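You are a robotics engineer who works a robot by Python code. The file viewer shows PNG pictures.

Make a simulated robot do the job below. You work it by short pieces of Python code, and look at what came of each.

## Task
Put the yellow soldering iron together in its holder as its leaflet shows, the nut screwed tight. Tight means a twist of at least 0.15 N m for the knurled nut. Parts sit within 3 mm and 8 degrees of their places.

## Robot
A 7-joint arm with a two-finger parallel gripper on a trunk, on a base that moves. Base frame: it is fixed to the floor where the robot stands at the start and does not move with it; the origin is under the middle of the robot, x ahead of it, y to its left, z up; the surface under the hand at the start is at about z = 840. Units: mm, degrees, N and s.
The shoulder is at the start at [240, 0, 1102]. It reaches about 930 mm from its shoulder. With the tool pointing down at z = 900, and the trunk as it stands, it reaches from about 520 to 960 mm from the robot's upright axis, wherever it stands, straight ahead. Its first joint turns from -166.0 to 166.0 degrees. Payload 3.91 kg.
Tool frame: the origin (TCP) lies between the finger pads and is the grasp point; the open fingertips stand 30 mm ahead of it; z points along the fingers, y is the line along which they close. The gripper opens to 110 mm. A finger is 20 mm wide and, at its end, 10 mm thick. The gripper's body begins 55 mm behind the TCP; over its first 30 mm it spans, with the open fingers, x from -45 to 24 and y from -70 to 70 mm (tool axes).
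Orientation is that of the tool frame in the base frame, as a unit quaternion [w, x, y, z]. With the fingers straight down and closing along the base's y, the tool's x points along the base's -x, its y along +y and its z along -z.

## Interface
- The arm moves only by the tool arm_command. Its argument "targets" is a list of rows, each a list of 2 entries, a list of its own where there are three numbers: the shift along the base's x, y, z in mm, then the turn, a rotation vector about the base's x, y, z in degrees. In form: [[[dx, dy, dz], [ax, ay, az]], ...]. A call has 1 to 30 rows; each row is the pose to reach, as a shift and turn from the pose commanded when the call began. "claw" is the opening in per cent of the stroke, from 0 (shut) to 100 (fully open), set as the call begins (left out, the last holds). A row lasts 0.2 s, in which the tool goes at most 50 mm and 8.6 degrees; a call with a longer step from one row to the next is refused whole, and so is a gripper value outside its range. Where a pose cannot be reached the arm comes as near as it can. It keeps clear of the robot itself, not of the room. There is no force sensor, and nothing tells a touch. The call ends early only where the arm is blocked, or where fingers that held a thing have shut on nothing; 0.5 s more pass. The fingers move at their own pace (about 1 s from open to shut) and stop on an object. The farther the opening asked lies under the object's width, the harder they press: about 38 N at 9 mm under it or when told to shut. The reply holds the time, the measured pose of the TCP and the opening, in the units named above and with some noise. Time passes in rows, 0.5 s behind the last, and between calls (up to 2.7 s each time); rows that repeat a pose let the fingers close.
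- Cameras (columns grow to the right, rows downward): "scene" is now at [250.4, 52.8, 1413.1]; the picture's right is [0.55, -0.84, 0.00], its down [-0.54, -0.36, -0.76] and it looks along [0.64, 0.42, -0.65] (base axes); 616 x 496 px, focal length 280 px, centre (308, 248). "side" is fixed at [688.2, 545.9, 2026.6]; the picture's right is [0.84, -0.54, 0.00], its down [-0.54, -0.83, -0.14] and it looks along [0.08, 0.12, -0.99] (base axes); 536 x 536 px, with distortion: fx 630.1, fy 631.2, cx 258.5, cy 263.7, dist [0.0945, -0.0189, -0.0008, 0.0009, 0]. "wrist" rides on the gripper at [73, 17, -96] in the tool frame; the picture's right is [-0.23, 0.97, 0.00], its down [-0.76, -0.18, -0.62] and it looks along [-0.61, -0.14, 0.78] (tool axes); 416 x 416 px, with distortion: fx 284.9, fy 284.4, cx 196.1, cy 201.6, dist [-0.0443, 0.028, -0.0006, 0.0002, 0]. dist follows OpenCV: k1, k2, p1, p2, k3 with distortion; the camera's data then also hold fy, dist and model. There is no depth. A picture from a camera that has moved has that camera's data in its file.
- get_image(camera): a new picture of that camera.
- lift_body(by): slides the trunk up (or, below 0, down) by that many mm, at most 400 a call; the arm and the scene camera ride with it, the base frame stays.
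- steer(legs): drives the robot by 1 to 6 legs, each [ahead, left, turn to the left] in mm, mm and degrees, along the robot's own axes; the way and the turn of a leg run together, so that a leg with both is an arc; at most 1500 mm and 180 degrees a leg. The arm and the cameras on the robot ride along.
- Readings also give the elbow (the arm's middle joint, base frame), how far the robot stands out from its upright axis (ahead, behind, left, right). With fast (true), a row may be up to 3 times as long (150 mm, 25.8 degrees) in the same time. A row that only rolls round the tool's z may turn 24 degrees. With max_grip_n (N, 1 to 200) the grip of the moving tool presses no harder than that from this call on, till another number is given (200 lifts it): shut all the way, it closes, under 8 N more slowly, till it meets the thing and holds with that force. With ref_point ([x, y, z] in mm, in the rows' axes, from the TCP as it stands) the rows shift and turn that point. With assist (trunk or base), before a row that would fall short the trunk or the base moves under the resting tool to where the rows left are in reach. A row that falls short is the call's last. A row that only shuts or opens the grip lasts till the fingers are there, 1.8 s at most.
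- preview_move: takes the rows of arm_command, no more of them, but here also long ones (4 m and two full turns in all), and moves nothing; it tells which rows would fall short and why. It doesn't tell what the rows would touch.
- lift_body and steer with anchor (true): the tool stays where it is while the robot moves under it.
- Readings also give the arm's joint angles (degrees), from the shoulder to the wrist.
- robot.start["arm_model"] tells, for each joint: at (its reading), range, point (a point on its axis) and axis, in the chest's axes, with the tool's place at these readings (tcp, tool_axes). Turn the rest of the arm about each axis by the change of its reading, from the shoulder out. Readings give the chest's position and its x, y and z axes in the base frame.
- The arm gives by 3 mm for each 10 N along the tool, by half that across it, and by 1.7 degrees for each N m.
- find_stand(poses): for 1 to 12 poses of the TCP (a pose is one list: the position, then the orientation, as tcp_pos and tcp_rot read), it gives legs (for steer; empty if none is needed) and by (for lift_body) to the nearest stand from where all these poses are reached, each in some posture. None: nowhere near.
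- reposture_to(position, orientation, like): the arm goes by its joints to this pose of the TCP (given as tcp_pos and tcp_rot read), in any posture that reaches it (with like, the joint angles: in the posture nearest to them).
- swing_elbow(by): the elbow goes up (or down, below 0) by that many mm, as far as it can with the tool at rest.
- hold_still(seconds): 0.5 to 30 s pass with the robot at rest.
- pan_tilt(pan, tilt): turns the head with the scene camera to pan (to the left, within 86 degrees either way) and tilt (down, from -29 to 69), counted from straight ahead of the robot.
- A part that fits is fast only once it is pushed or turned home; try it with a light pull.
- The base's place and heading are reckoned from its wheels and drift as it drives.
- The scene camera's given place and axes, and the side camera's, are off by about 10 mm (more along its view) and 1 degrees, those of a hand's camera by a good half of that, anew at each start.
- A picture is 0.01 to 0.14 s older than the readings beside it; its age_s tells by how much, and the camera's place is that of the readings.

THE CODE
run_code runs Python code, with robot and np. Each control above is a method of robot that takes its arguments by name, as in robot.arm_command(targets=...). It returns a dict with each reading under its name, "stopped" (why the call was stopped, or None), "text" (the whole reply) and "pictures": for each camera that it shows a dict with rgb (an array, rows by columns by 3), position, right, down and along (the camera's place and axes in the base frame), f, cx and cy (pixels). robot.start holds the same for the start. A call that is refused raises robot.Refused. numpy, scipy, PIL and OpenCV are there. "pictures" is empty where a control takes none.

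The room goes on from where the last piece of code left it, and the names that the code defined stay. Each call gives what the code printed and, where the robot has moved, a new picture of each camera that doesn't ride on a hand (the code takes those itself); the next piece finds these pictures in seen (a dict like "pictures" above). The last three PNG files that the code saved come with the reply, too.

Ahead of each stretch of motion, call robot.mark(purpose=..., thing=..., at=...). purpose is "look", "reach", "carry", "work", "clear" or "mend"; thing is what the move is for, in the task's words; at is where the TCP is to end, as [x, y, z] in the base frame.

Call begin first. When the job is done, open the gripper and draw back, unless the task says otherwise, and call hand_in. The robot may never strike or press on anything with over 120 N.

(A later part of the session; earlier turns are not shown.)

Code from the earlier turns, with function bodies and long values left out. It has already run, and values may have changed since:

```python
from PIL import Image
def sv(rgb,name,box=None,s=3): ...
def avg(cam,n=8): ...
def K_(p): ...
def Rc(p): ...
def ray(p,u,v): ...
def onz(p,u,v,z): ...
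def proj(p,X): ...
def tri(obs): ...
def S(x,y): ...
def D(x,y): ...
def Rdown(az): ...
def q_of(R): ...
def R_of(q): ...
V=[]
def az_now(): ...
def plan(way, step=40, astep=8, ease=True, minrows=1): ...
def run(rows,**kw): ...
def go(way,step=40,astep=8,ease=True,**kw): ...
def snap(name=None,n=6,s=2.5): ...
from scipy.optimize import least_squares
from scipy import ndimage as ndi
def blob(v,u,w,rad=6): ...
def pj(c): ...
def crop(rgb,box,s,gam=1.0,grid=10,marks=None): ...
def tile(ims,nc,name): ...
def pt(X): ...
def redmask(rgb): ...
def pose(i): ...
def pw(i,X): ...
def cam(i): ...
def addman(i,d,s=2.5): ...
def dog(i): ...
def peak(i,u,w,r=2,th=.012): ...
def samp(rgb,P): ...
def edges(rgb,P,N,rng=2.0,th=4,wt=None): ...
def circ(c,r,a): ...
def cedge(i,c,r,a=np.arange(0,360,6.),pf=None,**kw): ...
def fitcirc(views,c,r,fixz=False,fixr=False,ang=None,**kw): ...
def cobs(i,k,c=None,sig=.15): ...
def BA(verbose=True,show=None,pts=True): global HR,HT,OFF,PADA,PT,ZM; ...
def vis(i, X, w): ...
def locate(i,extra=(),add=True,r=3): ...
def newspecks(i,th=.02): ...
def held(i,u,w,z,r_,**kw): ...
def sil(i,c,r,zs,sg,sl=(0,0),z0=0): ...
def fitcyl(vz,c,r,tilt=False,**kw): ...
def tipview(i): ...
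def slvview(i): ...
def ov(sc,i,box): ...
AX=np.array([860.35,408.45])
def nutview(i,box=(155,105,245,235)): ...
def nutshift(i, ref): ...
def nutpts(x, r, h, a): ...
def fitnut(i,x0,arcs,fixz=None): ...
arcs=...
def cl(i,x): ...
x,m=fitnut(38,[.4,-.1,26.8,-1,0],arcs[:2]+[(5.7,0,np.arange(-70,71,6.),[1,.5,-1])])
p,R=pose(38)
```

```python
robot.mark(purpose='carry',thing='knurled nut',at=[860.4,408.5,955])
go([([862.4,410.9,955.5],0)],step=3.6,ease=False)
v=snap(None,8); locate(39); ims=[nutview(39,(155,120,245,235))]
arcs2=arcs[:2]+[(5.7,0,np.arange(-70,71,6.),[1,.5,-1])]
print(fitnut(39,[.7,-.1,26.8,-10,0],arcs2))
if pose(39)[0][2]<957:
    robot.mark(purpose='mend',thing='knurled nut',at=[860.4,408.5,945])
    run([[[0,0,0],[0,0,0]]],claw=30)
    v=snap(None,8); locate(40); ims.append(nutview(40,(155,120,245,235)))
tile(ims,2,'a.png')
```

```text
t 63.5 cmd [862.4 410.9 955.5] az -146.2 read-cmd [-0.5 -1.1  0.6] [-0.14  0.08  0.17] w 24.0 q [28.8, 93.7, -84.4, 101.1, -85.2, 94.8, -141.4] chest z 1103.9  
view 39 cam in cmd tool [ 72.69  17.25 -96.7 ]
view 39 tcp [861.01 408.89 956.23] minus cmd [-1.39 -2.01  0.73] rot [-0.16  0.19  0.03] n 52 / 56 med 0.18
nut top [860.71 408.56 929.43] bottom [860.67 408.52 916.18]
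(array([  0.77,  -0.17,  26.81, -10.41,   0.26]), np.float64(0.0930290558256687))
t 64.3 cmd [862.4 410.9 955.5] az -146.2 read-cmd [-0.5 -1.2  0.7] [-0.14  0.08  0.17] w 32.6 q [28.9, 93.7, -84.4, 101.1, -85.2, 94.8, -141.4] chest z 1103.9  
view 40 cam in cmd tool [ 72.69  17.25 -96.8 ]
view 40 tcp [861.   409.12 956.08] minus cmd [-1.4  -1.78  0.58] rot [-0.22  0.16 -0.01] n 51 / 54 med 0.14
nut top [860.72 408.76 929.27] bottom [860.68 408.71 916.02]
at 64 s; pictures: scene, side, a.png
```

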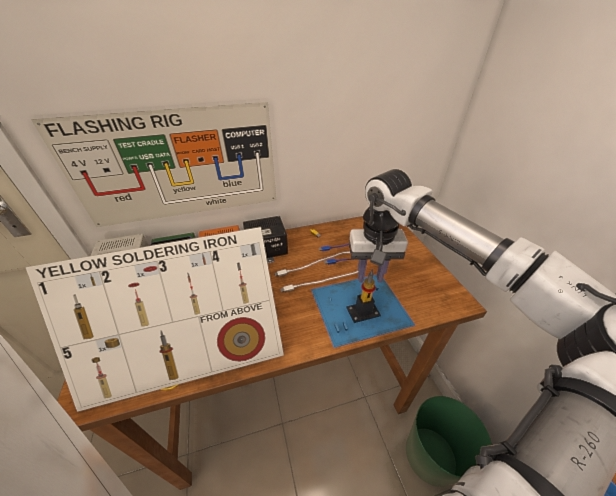

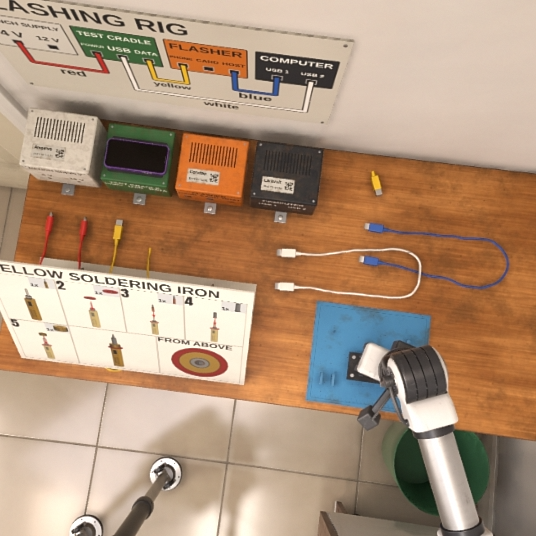

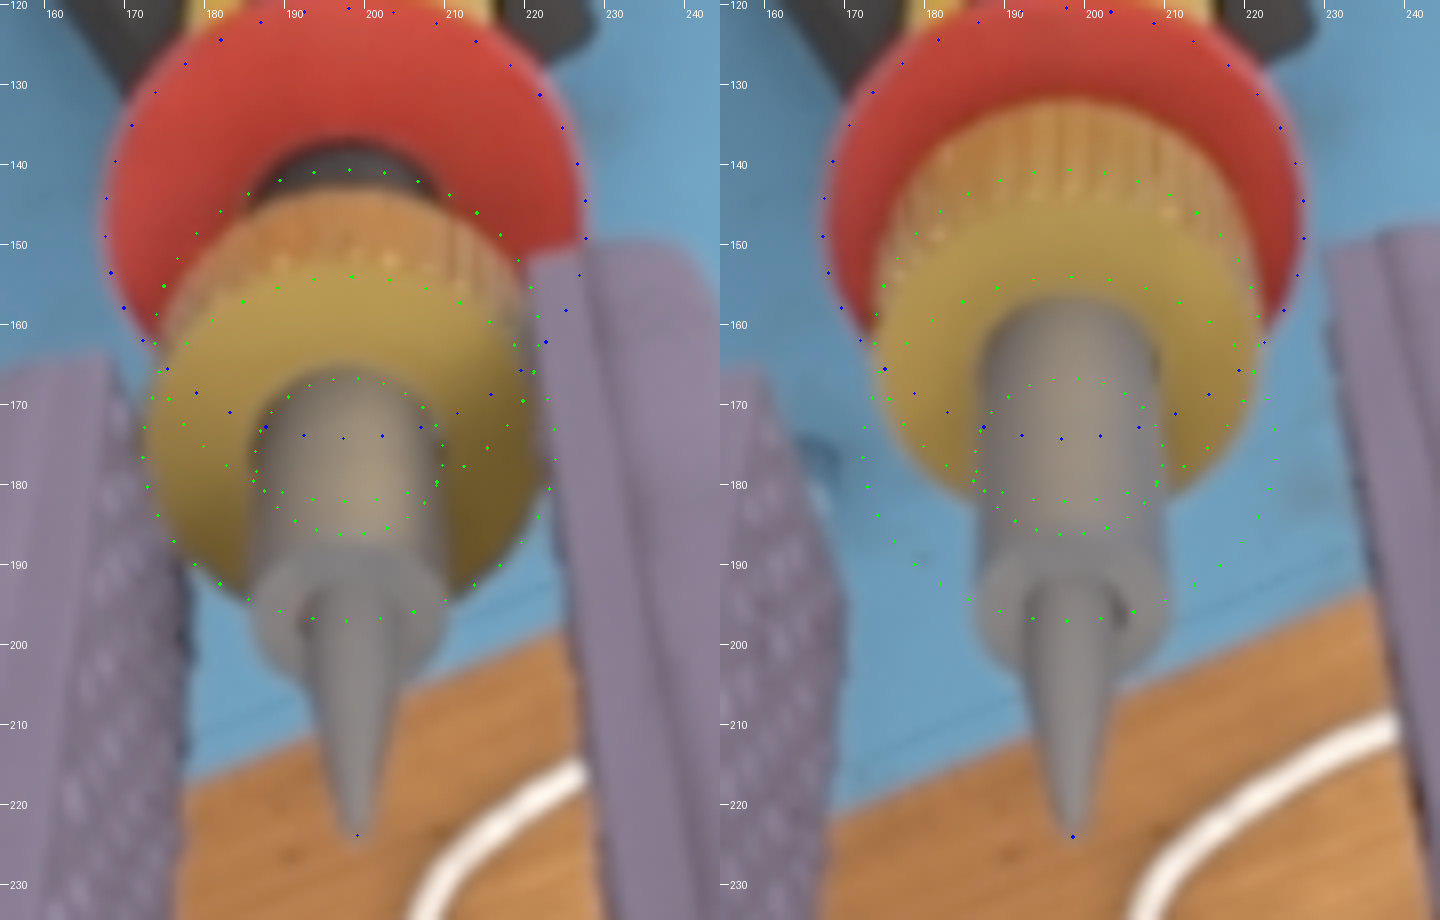

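```python
def nutz(i,z0,show=True,far=True):
    # nut's height with its centre on the iron's axis as seen by the tip's point
    p,R=pose(i); a0=np.degrees(np.arctan2(*(cam(i)['position']-p)[1::-1])); out=[]
    for r,h,a,wt in [(12.4,13.0,np.arange(-45,46,4.),[0,-1,0]),(5.7,0,np.arange(-60,61,6.),[1,.5,-1.5])]+([(12.35,0,np.r_[np.arange(115,146,3.),np.arange(-145,-114,3.)],None)] if far else []):
        z=z0
        for it in range(4):
            aa,E,N=cedge(i,[*AX,z-h],r,a+a0,wt=wt,rng=2.5)
            if len(aa)<4: z=np.nan; break
            z=least_squares(lambda y:((pw(i,circ([*AX,y[0]-h],r,aa))-E)*N).sum(1),[z],loss='soft_l1',f_scale=.2).x[0]
        out.append(z)
    if show: print('nut top z by lower rim, hole, far rim',np.array(out))
    return np.nanmedian(out)
z=nutz(40,919)
p,R=pose(40); print(fitnut(40,[*((np.array([*AX,z])-p)@R),0,0],[arcs[0],(12.35,0,np.r_[np.arange(125,160,3.),np.arange(228,260,3.)],None),arcs2[2]]),(np.array([*AX,z])-p)@R)
rows=[[[0,0,-12.],[0,0,10.]]]+[[[0,0,-12.],[0,0,10.-20*k]] for k in range(1,17)]
print(robot.preview_move(targets=rows)['text'])
```

```text
nut top z by lower rim, hole, far rim [919.99 920.03 919.52]
(array([ 0.56, -0.01, 36.44,  0.05, -0.04]), np.float64(0.1156601868522627)) [ 0.75 -0.14 36.09]
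every row is in reach
at 64 s; pictures: scene, side
```

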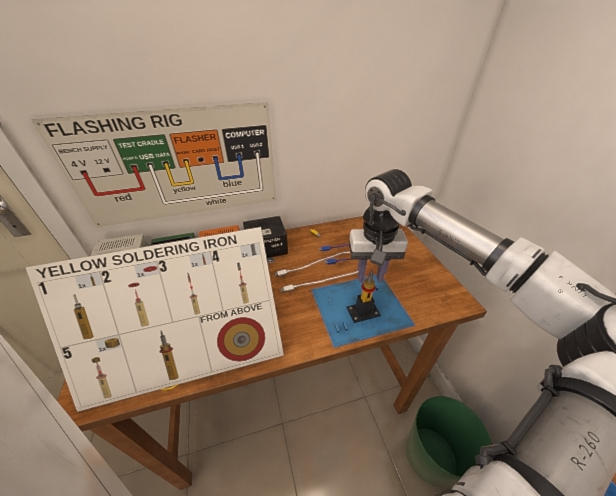

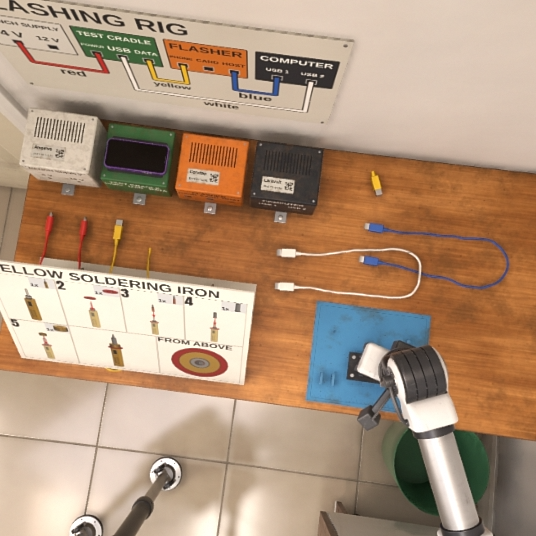

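```python
robot.mark(purpose='reach',thing='knurled nut',at=[860.4,408.5,942])
go([([861.6,410.3,941.8],16)],step=7,astep=8.2,ease=False)
run([[[0,0,0],[0,0,0]]],claw=0,max_grip_n=14)
v=snap(None,8); locate(41); nutz(41,919.8)
def view(i,box=(155,125,245,245)): return crop(V[i]['rgb'],box,8,.7,marks=[(pw(i,circ([*AX,902.3],16.8,np.arange(0,360,10.))),'blue'),(pw(i,[PT['apex']]),'blue')])
robot.mark(purpose='work',thing='knurled nut',at=[860.4,408.5,940])
angs=np.cumsum([6,14]+[20]*14+[14,6])
rows=[[[0,0,float(-min(1.5,.75*(k+1))-1.2*t/320)],[0,0,-float(t)]] for k,t in enumerate(angs)]
try:
    run(rows)
    v=snap('b.png',8); locate(42); nutz(42,918.5)
    tile([view(41),view(42)],2,'a.png')
except robot.Refused as e: print('refused',e)
```

```text
t 65.1 cmd [861.6 410.3 941.8] az -130.2 read-cmd [ 1.  -1.   0.5] [0.06 0.15 0.15] w 32.6 q [29.0, 91.6, -84.9, 101.6, -87.3, 94.7, -157.4] chest z 1102.7  
t 66.8 cmd [861.6 410.3 941.8] az -130.2 read-cmd [ 0.9 -0.8  0.6] [0.06 0.15 0.15] w 22.5 q [29.0, 91.6, -84.9, 101.6, -87.3, 94.7, -157.4] chest z 1102.7  
view 41 cam in cmd tool [ 74.17  15.88 -95.3 ]
view 41 tcp [859.91 408.39 942.16] minus cmd [-1.69 -1.91  0.36] rot [-0.13  0.03  0.16] n 56 / 57 med 0.12
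nut top z by lower rim, hole, far rim [919.91 919.98 919.88]
t 70.8 cmd [861.6 410.3 939.1] az -90.2 read-cmd [-0.3 -1.1  0.9] [-0.16  0.   -0.12] w 22.5 q [29.2, 100.7, -92.4, 101.9, -80.2, 85.6, 162.3] chest z 1102.7  
view 42 cam in cmd tool [ 74.47  18.64 -96.9 ]
view 42 tcp [859.75 408.34 940.53] minus cmd [-1.85 -1.96  1.43] rot [-0.2  -0.3  -0.21] n 50 / 53 med 0.16
nut top z by lower rim, hole, far rim [918.64 918.64 918.2 ]
at 71 s; pictures: scene, side, b.png, a.png
```

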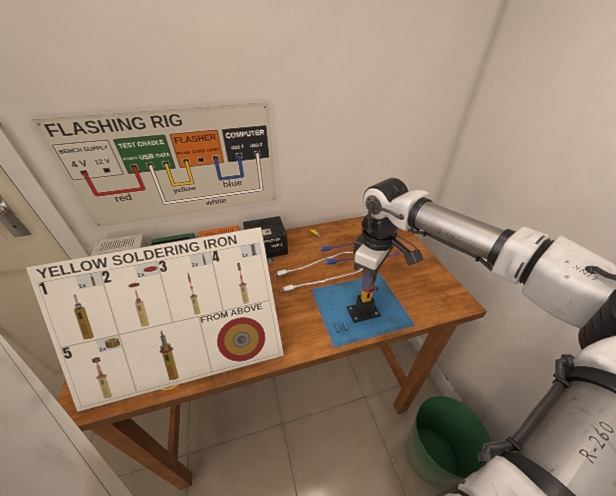

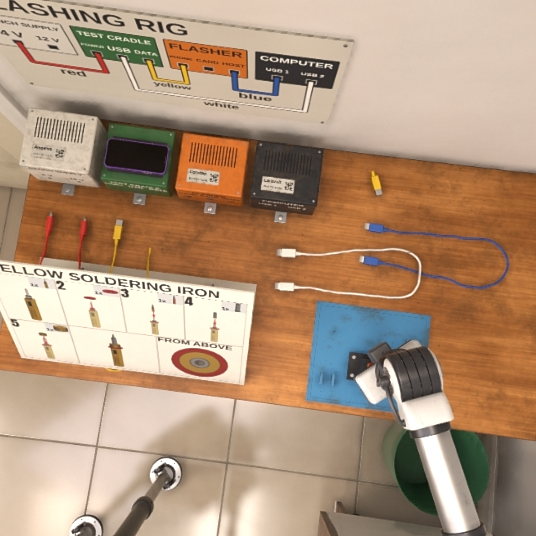

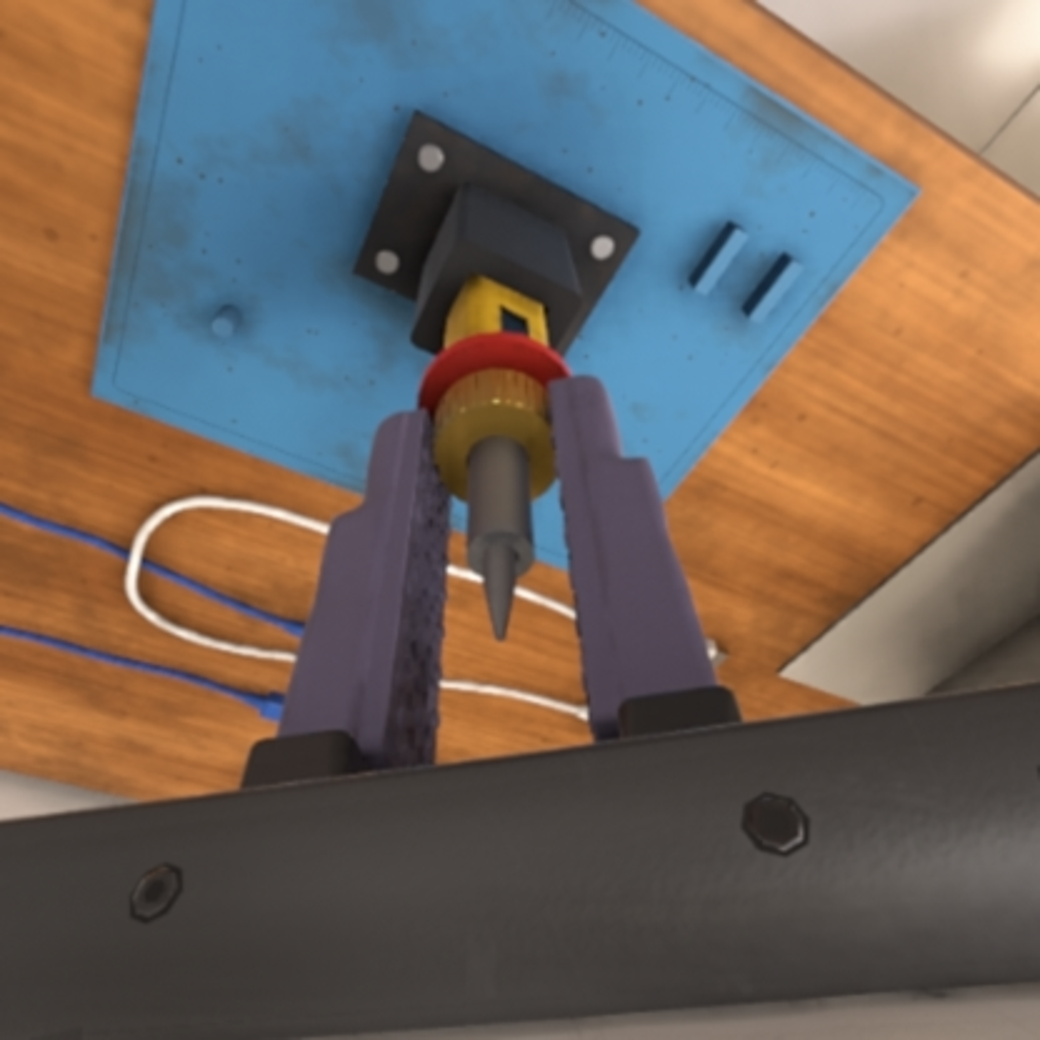

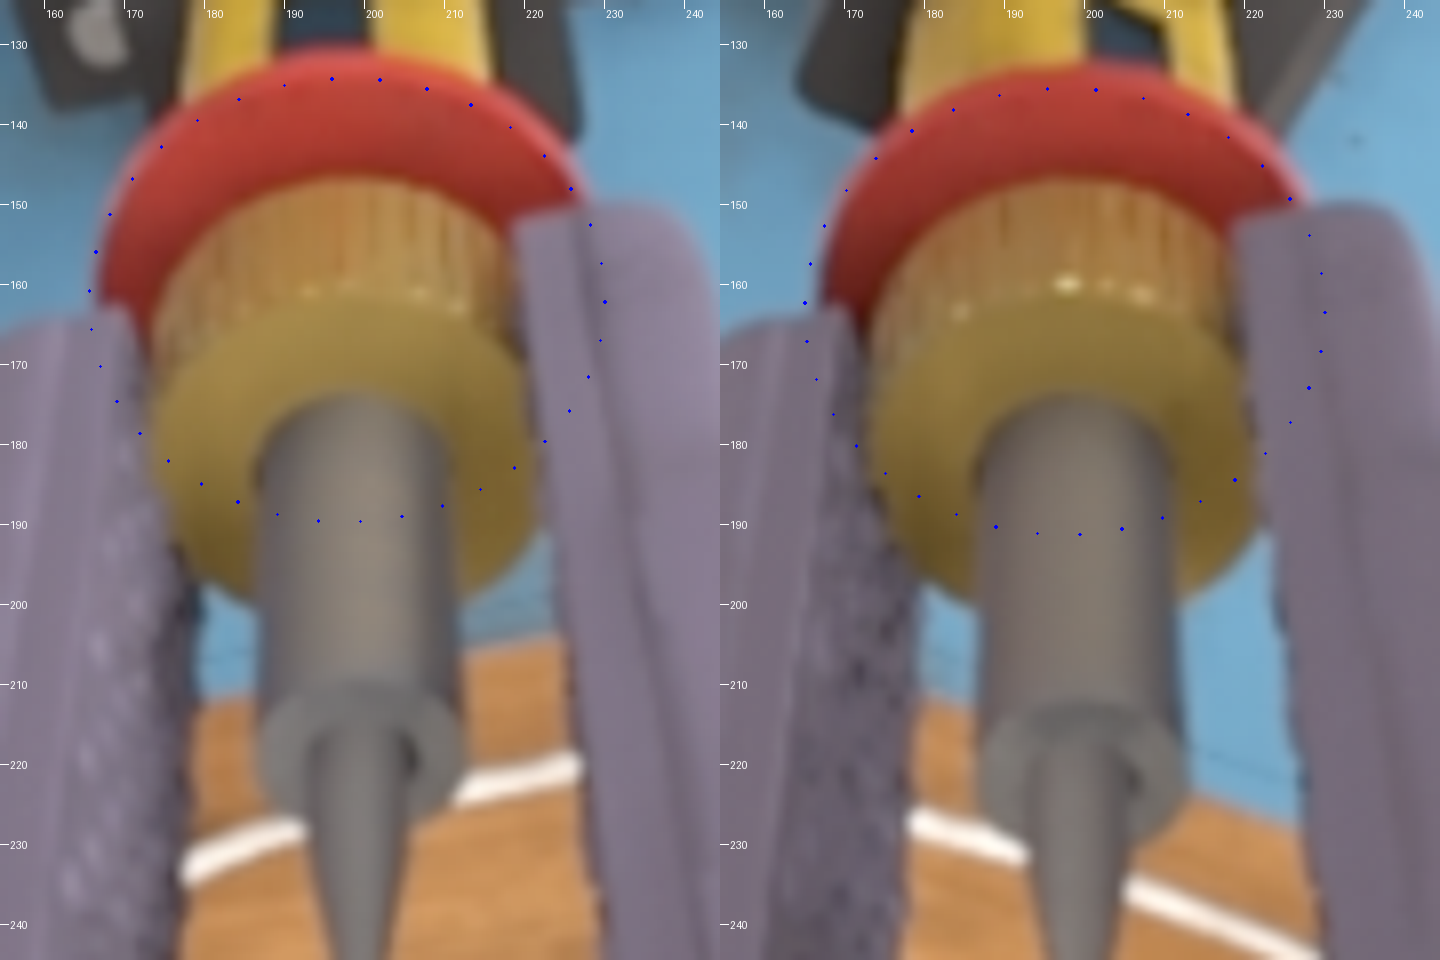

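```python
def knurl(i,z):
    p,R=pose(i); c=(np.array([*AX,z])-p)@R; c[1]=-.15
    a=np.arange(-70,70.1,.5); G=np.mean([samp(V[i]['rgb'],pt(nutpts(np.r_[c,0,0],12.4,h,a)))[:,1] for h in np.arange(3,11.1,.5)],0)
    G=np.log(G); return G-ndi.gaussian_filter1d(G,10)
def slip(a_,b_):
    sh=np.arange(-120,121); c=[np.corrcoef(a_[30+max(0,s):250+min(0,s)],b_[30+max(0,-s):250+min(0,-s)])[0,1] for s in sh]
    k=int(np.argmax(c)); print('knurl match at no slip %.2f; best %.2f at %.1f deg'%(c[120],c[k],sh[k]*.5))
slip(knurl(41,919.9),knurl(42,918.5))
def back(dz,total=320):
    w=np.array([8,18]+[23]*int(np.ceil((total-52)/23))+[18,8.]); t=np.cumsum(w)/w.sum()*total
    return run([[[0,0,0],[0,0,0]]]+[[[0,0,float(dz*min(1,(k+1)/3))],[0,0,float(u)]] for k,u in enumerate(t)],claw=30)
def screw(total,F,pre=1.0,pitch=1.7):
    w=np.array([6,14]+[20]*int(np.ceil((total-40)/20))+[14,6.]); t=np.cumsum(w)/w.sum()*total
    return run([[[0,0,float(-min(pre,.5*(k+1))-pitch*u/360)],[0,0,-float(u)]] for k,u in enumerate(t)])
robot.mark(purpose='work',thing='knurled nut',at=[860.4,408.5,939])
back(1.1)
run([[[0,0,0],[0,0,0]]],claw=0,max_grip_n=14)
v=snap(None,8); locate(43); za=nutz(43,918.5)
screw(320,14)
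v=snap(None,8); locate(44); zb=nutz(44,917)
slip(knurl(43,za),knurl(44,zb))
tile([view(43),view(44)],2,'a.png')
```

```text
knurl match at no slip 0.83; best 0.83 at 0.0 deg
t 75.0 cmd [861.6 410.3 940.2] az -130.2 read-cmd [ 0.1 -1.2 -0.4] [ 0.15 -0.06  0.15] w 32.5 q [29.1, 91.9, -85.1, 101.8, -87.0, 94.2, -157.3] chest z 1101.5  
t 76.7 cmd [861.6 410.3 940.2] az -130.2 read-cmd [ 0.1 -1.2 -0.4] [ 0.15 -0.06  0.15] w 22.6 q [29.1, 91.9, -85.1, 101.8, -87.0, 94.2, -157.3] chest z 1101.5  
view 43 cam in cmd tool [ 74.37  15.19 -94.9 ]
view 43 tcp [860.07 408.82 940.61] minus cmd [-1.53 -1.48  0.41] rot [-0.05  0.06  0.1 ] n 51 / 55 med 0.14
nut top z by lower rim, hole, far rim [919.58 919.58 919.46]
t 80.7 cmd [861.6  410.3  937.69] az -90.2 read-cmd [-1.3  -1.6   2.31] [-0.   -0.16 -0.2 ] w 22.6 q [29.2, 100.0, -92.1, 101.9, -80.8, 85.9, 162.4] chest z 1103.3  
view 44 cam in cmd tool [ 73.77  19.04 -96.21]
view 44 tcp [859.86 408.28 938.96] minus cmd [-1.74 -2.02  1.27] rot [-0.22 -0.28 -0.18] n 49 / 52 med 0.15
nut top z by lower rim, hole, far rim [917.39 917.44 917.07]
knurl match at no slip 0.60; best 0.65 at 0.5 deg
at 81 s; pictures: scene, side, a.png
```

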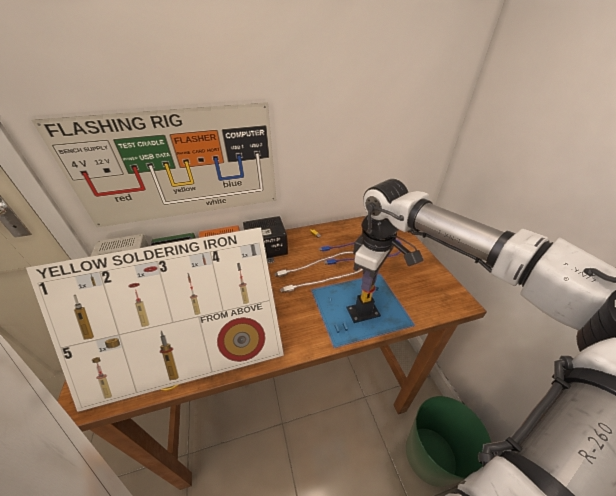

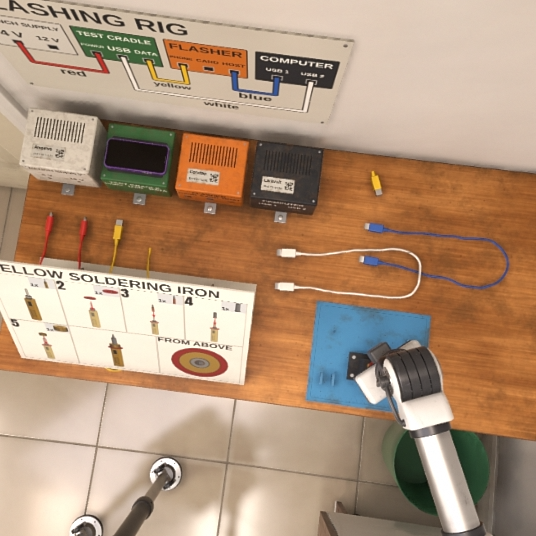

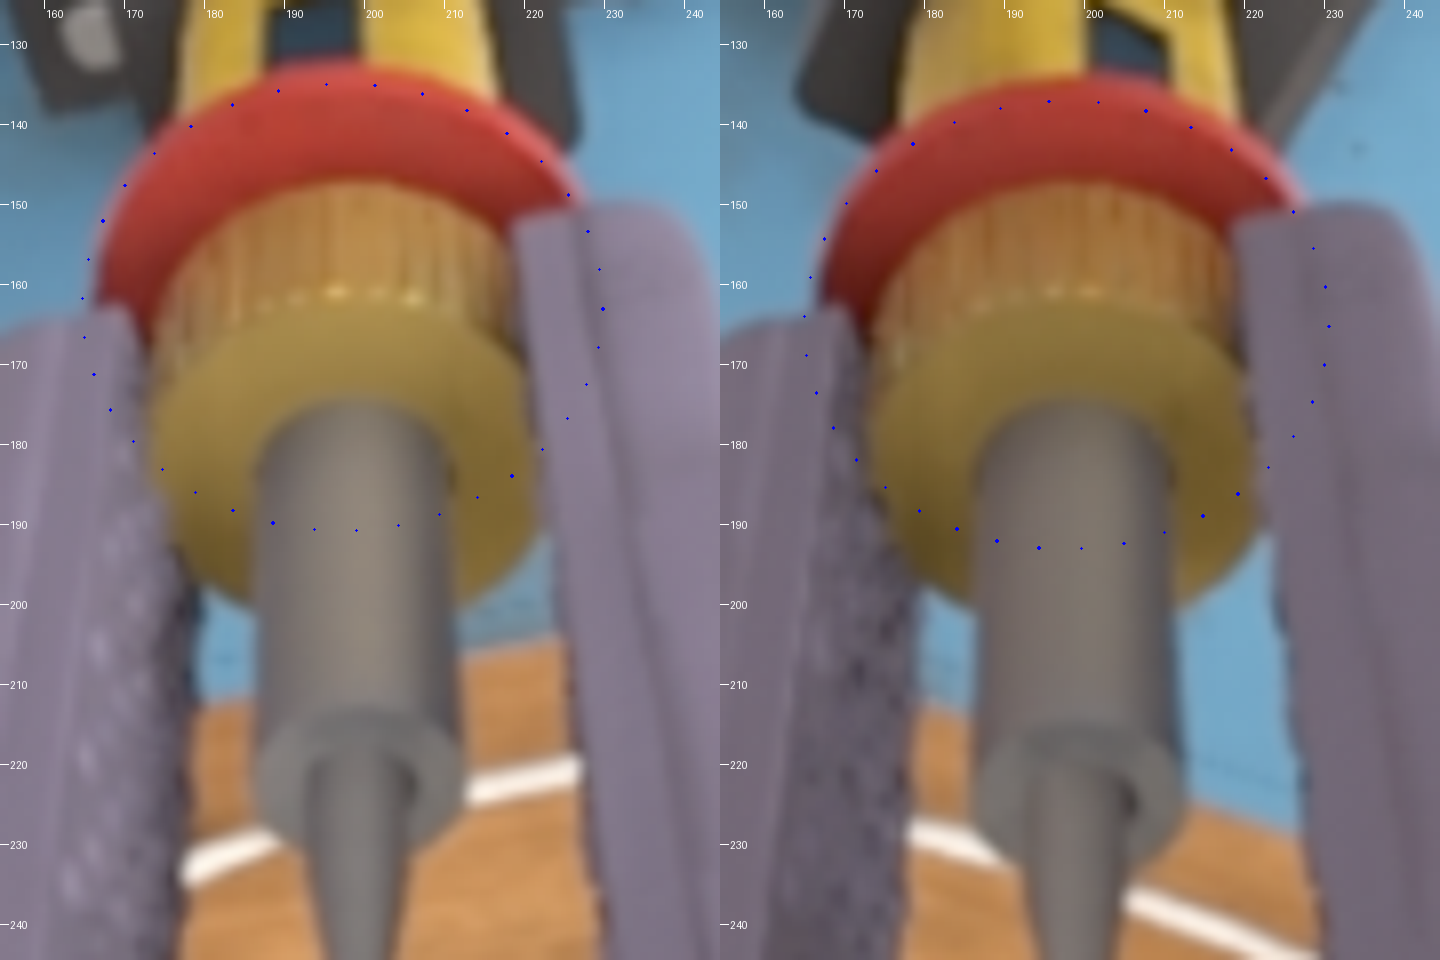

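```python
robot.mark(purpose='work',thing='knurled nut',at=[860.4,408.5,938])
back(1.0)
run([[[0,0,0],[0,0,0]]],claw=0,max_grip_n=14)
v=snap(None,8); locate(45); za=nutz(45,917)
screw(200,14,pre=.7)
v=snap(None,8); locate(46); zb=nutz(46,916)
slip(knurl(45,za),knurl(46,zb))
tile([view(45),view(46)],2,'a.png')
```

```text
t 84.9 cmd [861.6  410.3  938.69] az -130.2 read-cmd [-1.6  -2.1   1.11] [-0.16 -0.2   0.1 ] w 32.7 q [29.1, 91.9, -85.3, 102.0, -87.4, 94.3, -157.1] chest z 1101.4  
t 86.6 cmd [861.6  410.3  938.69] az -130.2 read-cmd [-0.8  -2.4   0.11] [-0.16 -0.2   0.1 ] w 23.2 q [29.1, 91.9, -85.3, 102.0, -87.4, 94.3, -157.1] chest z 1101.4  
view 45 cam in cmd tool [ 74.62  17.19 -95.91]
view 45 tcp [859.56 408.01 938.9 ] minus cmd [-2.04 -2.29  0.21] rot [-0.33 -0.14  0.07] n 53 / 55 med 0.14
nut top z by lower rim, hole, far rim [917.86 917.79 917.42]
t 89.4 cmd [861.6  410.3  937.04] az 29.8 read-cmd [-0.6  -1.3   0.76] [ 0.25 -0.05 -0.14] w 22.7 q [29.4, 95.1, -88.4, 101.8, -84.6, 90.2, 42.7] chest z 1102.3  
view 46 cam in cmd tool [ 71.03  19.24 -96.86]
view 46 tcp [861.47 408.81 937.95] minus cmd [-0.13 -1.49  0.9 ] rot [ 0.21  0.   -0.17] n 48 / 50 med 0.08
nut top z by lower rim, hole, far rim [916.41 916.44 916.55]
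knurl match at no slip -0.14; best 0.76 at 40.5 deg
at 89 s; pictures: scene, side, a.png
```

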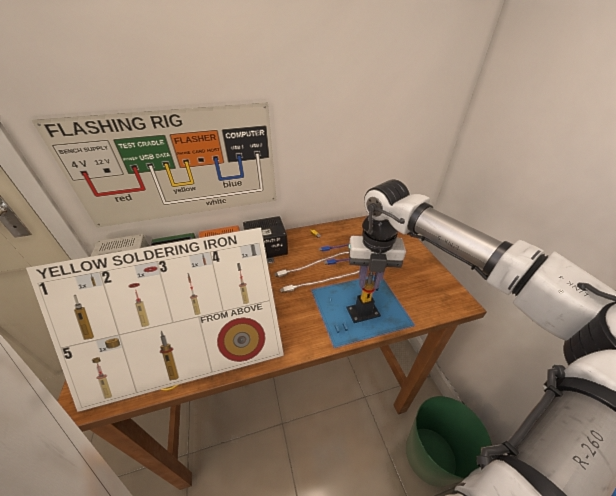

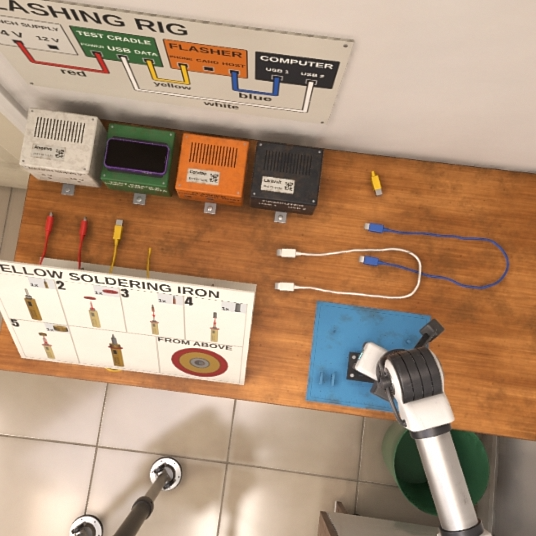

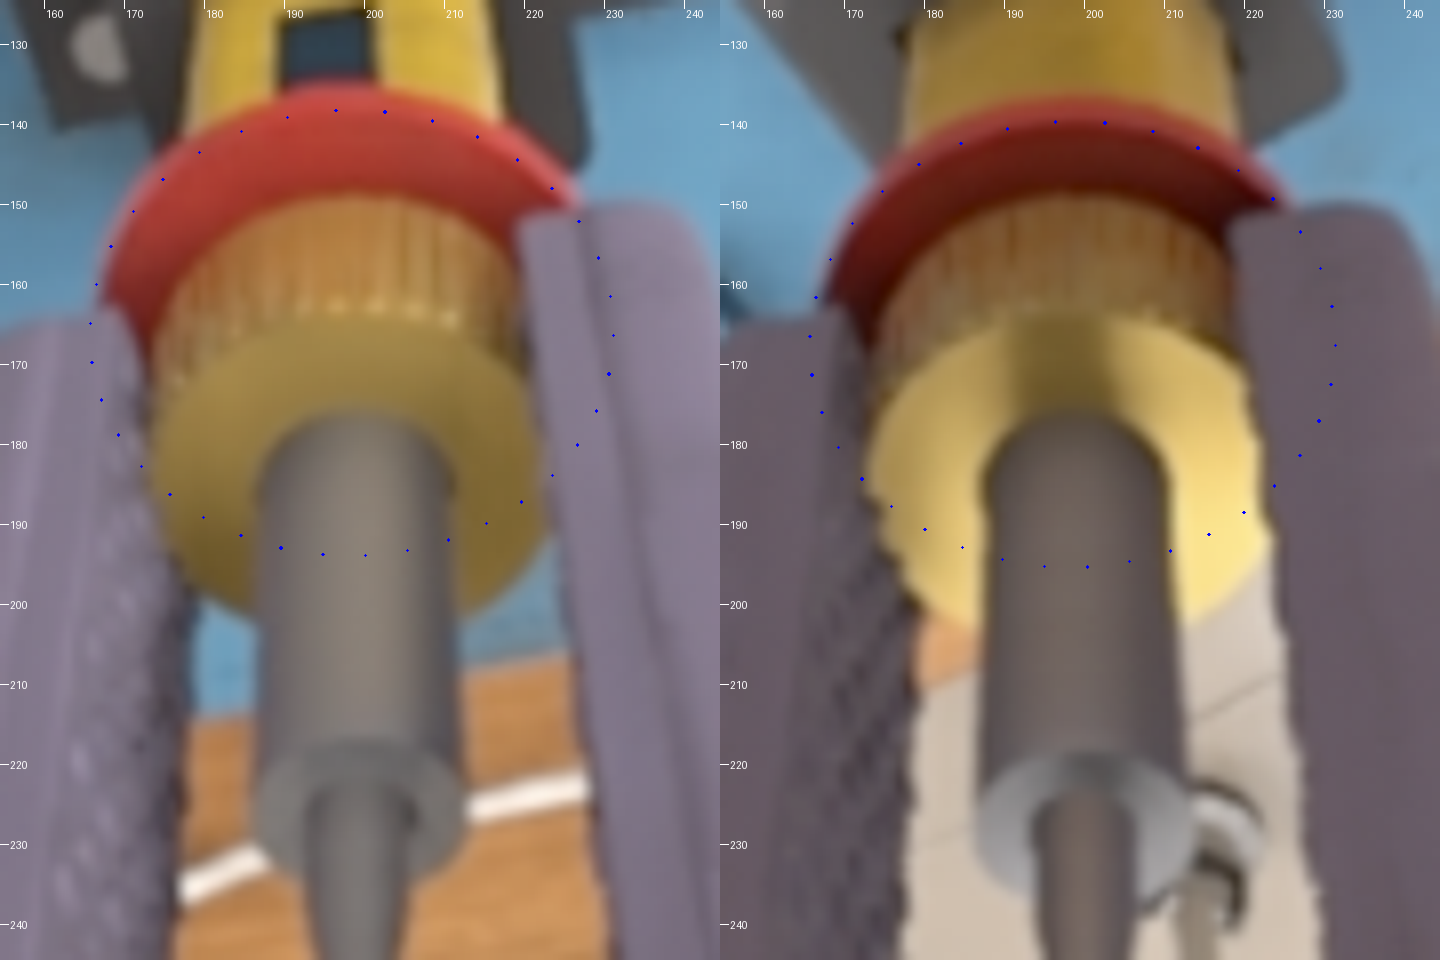

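```python
def strip(i,z):
    p,R=pose(i); c=(np.array([*AX,z])-p)@R; c[1]=-.15; a=np.arange(-75,75.1,.125)
    G=np.stack([samp(V[i]['rgb'],pt(nutpts(np.r_[c,0,0],12.4,h,a)))[:,1] for h in np.arange(-1,14,.5)]); G=np.log(np.clip(G,1,None)); G=G-ndi.gaussian_filter1d(G,50,axis=1)
    return Image.fromarray(np.clip(128+G*900,0,255).astype(np.uint8)).resize((1200,120),Image.BICUBIC).convert('RGB')
tile([strip(41,919.9),strip(42,918.5),strip(43,919.5),strip(44,917.4),strip(45,za),strip(46,zb)],1,'a.png')
```

```text
at 89 s; pictures: a.png
```

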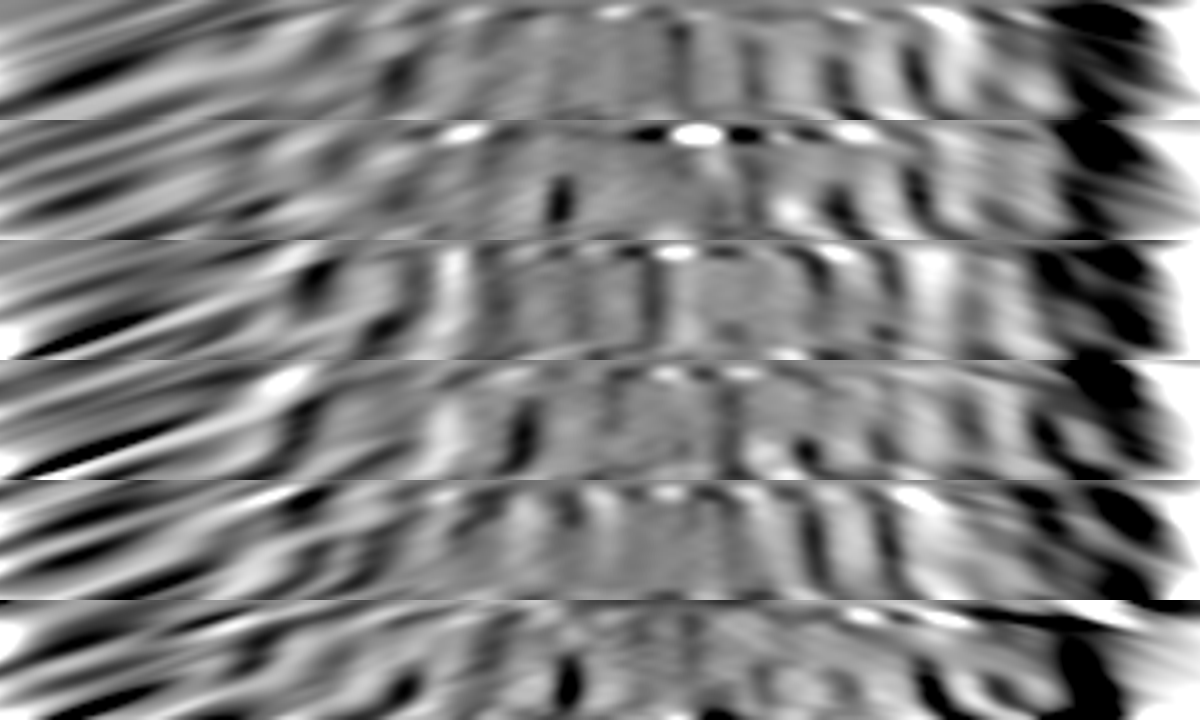

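```python
robot.mark(purpose='work',thing='knurled nut',at=[860.4,408.5,937.5])
r=run([[[0,0,0],[0,0,-t]] for t in (1.,4.,8.,11.,13.)],claw=0,max_grip_n=22)
first=robot.get_image(camera='wrist')['pictures']['wrist']
v=snap(None,10); locate(47); zc=nutz(47,916)
slip(knurl(46,zb),knurl(47,zc))
tile([strip(45,za),strip(46,zb),strip(47,zc)],1,'a.png')
tile([view(46),view(47)],2,'b.png')
```

```text
t 90.7 cmd [861.6  410.3  937.04] az 16.8 read-cmd [-0.7  -1.3   0.76] [ 0.24 -0.08  0.11] w 22.4 q [29.4, 95.6, -88.8, 101.9, -84.3, 89.7, 55.5] chest z 1102.3  
view 47 cam in cmd tool [ 71.99  18.29 -96.86]
view 47 tcp [861.49 408.59 937.83] minus cmd [-0.11 -1.71  0.78] rot [ 0.18 -0.08  0.13] n 54 / 54 med 0.10
nut top z by lower rim, hole, far rim [916.29 916.35 916.56]
knurl match at no slip 0.80; best 0.80 at 0.0 deg
at 91 s; pictures: scene, side, a.png, b.png
```

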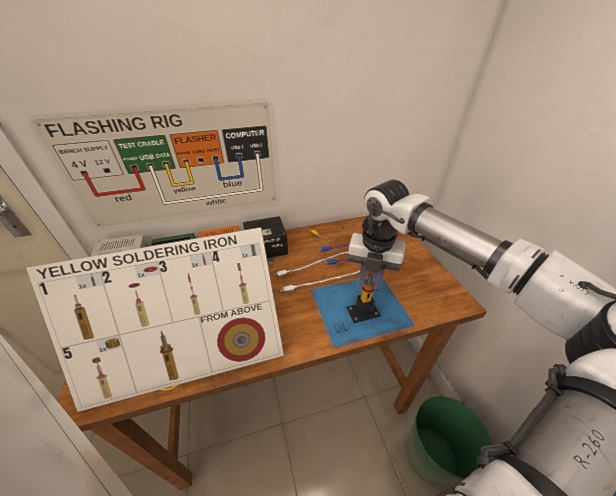

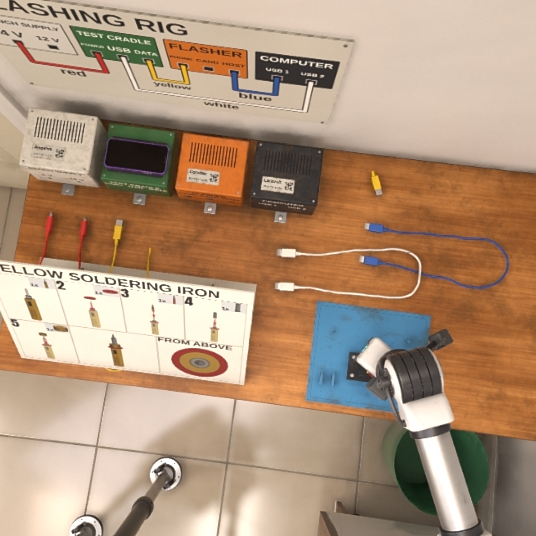

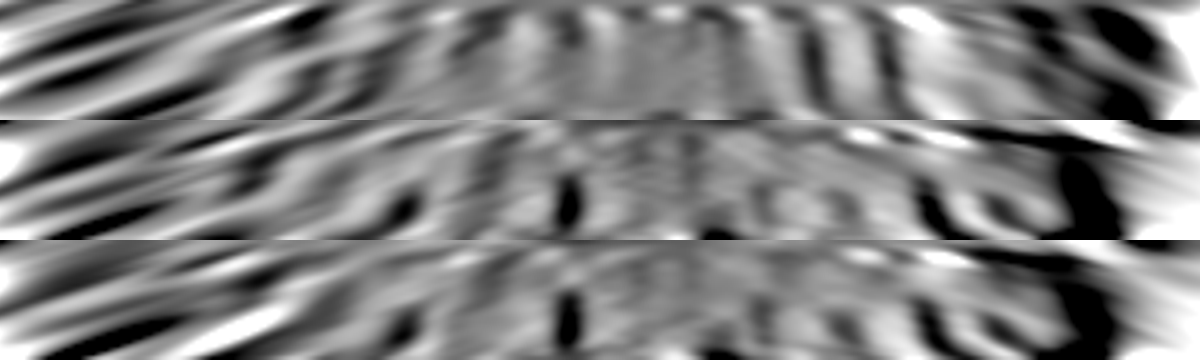

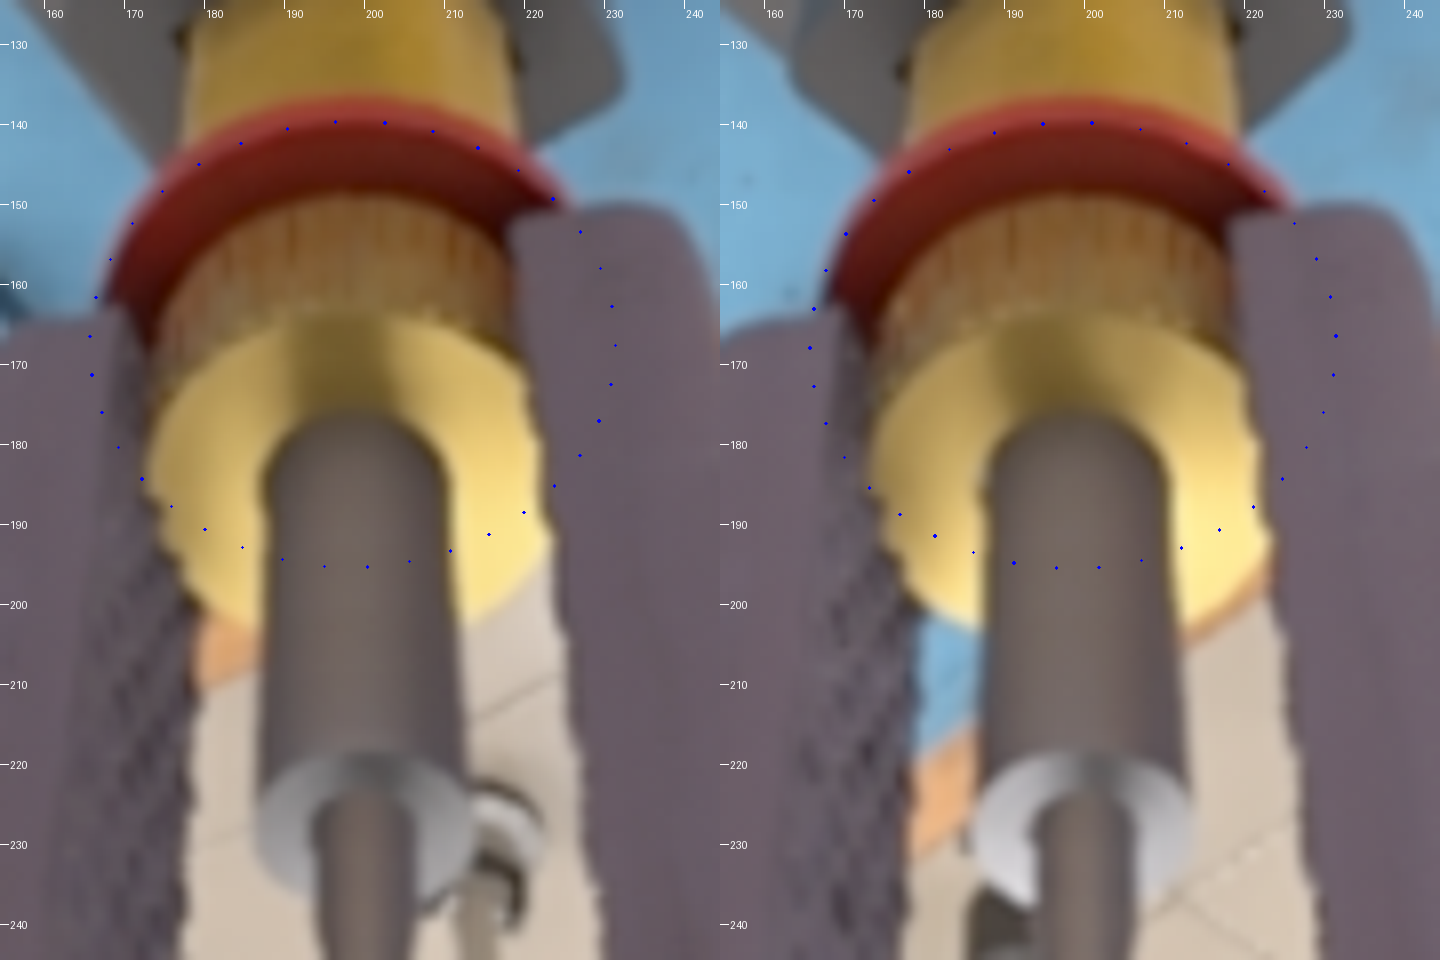

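```python
screw(93,22,pre=0)
v=snap(None,10); locate(48); zd=nutz(48,916)
slip(knurl(47,zc),knurl(48,zd))
tile([strip(45,za),strip(47,zc),strip(48,zd)],1,'a.png')
tile([view(47),view(48)],2,'b.png')
```

```text
t 92.4 cmd [861.6  410.3  936.61] az -76.2 read-cmd [-0.1  -2.2   1.09] [ 0.02 -0.16  0.01] w 22.4 q [29.5, 98.5, -91.2, 102.1, -82.1, 87.0, 148.4] chest z 1102.2  
view 48 cam in cmd tool [ 73.79  19.46 -96.89]
view 48 tcp [860.04 407.19 937.29] minus cmd [-1.56 -3.11  0.69] rot [ 0.12 -0.37  0.06] n 50 / 56 med 0.16
nut top z by lower rim, hole, far rim [915.81 915.79 915.57]
knurl match at no slip 0.67; best 0.72 at 10.0 deg
at 92 s; pictures: scene, side, a.png, b.png
```

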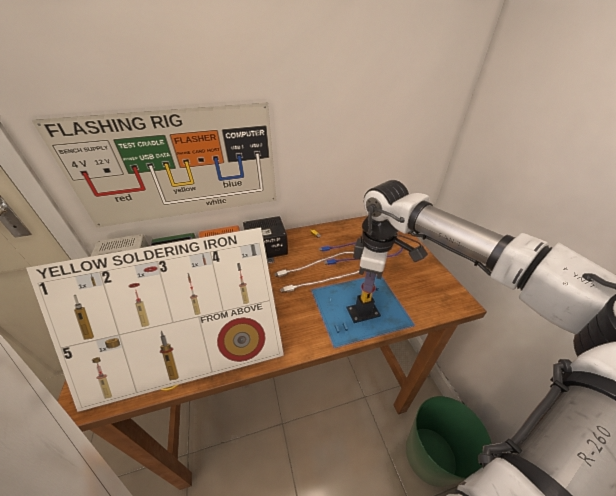

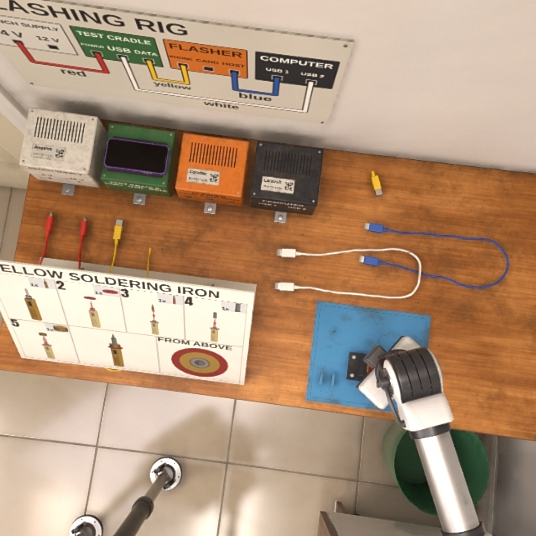

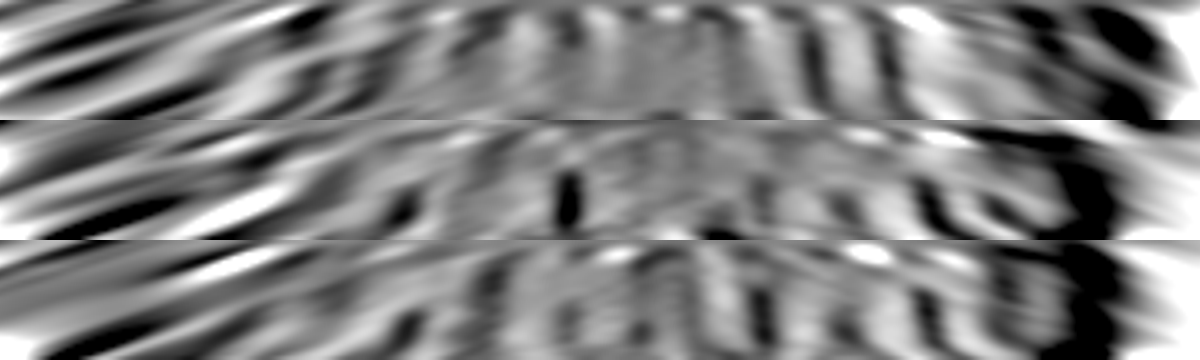

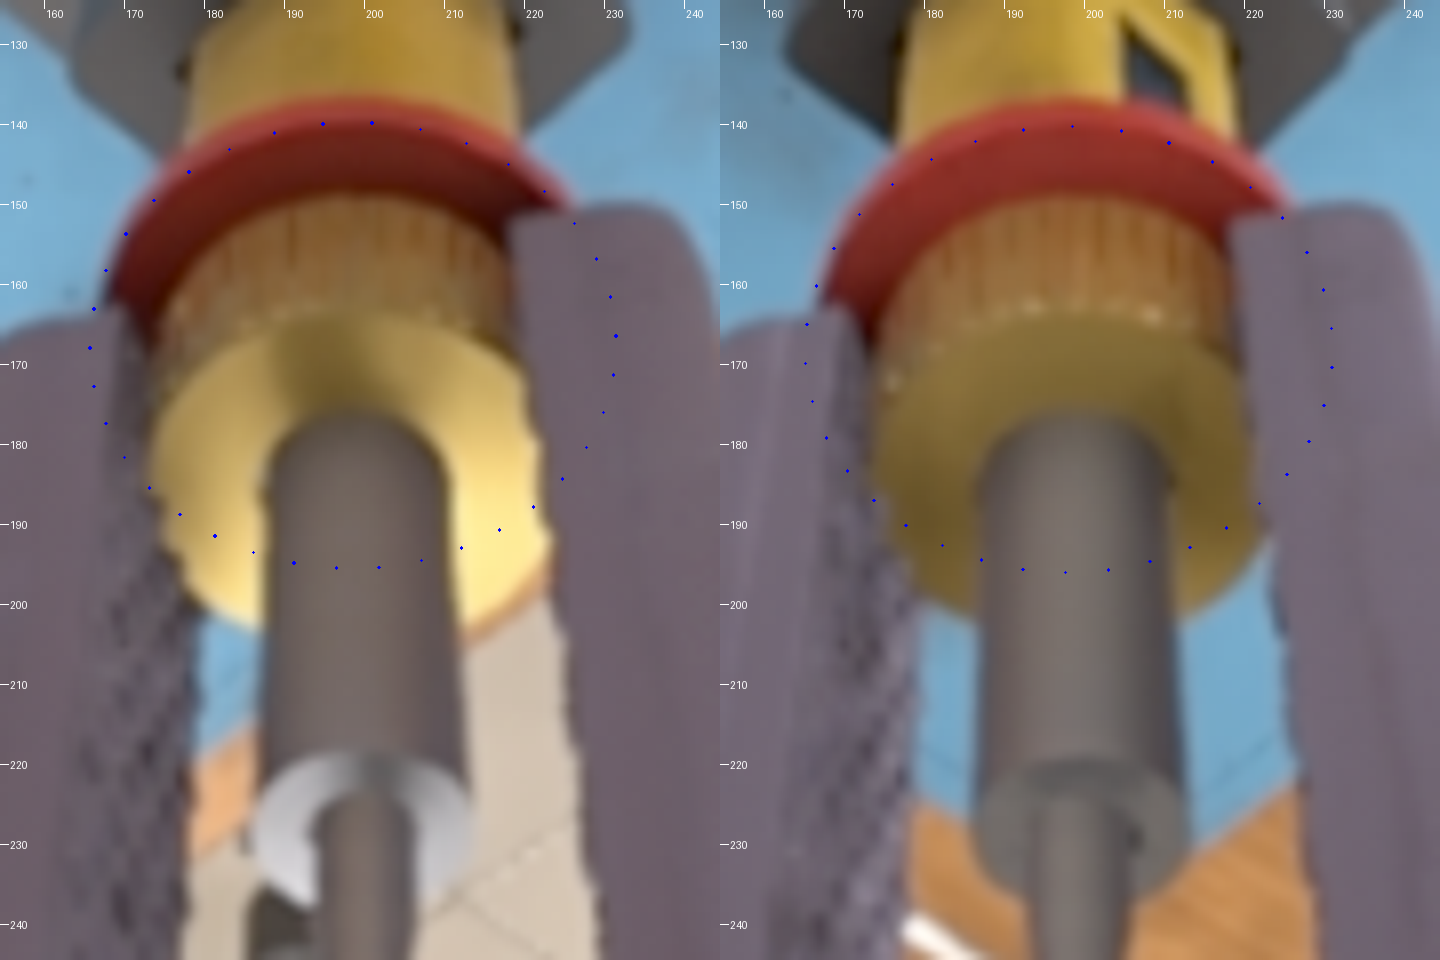

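```python
robot.mark(purpose='work',thing='knurled nut',at=[860.4,408.5,937])
back(.8,total=260)
run([[[0,0,0],[0,0,0]]],claw=0,max_grip_n=22)
v=snap(None,10); locate(49); z49=nutz(49,915.7)
screw(63,22,pre=.4)
v=snap(None,10); locate(50); z50=nutz(50,915.5)
slip(knurl(49,z49),knurl(50,z50))
tile([strip(49,z49),strip(50,z50)],1,'a.png')
tile([view(49),view(50)],2,'b.png')
```

```text
t 96.4 cmd [861.6  410.3  937.41] az -176.2 read-cmd [-0.3  -2.2   0.09] [ 0.12 -0.11 -0.02] w 33.3 q [29.3, 92.1, -85.5, 102.0, -87.1, 93.9, -111.0] chest z 1100.0  
t 98.0 cmd [861.6  410.3  937.41] az -176.2 read-cmd [-0.4  -2.1   0.29] [ 0.12 -0.11  0.1 ] w 23.1 q [29.3, 92.1, -85.5, 102.0, -87.1, 93.8, -111.1] chest z 1100.0  
view 49 cam in cmd tool [ 73.45  13.8  -93.99]
view 49 tcp [859.02 408.27 937.35] minus cmd [-2.58 -2.03 -0.05] rot [ 0.05 -0.27  0.09] n 54 / 57 med 0.14
nut top z by lower rim, hole, far rim [915.92 915.94 915.54]
t 99.6 cmd [861.6  410.3  936.71] az 120.8 read-cmd [-1.2  -1.7   0.69] [-0.1   0.06 -0.03] w 23.1 q [29.1, 92.7, -86.3, 101.8, -86.6, 93.1, -48.1] chest z 1101.8  
view 50 cam in cmd tool [ 71.18  14.37 -95.99]
view 50 tcp [859.8  409.46 936.92] minus cmd [-1.8  -0.84  0.21] rot [-0.14 -0.06  0.05] n 48 / 52 med 0.13
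nut top z by lower rim, hole, far rim [915.77 915.72 915.26]
knurl match at no slip 0.66; best 0.69 at 0.5 deg
at 100 s; pictures: scene, side, a.png, b.png
```

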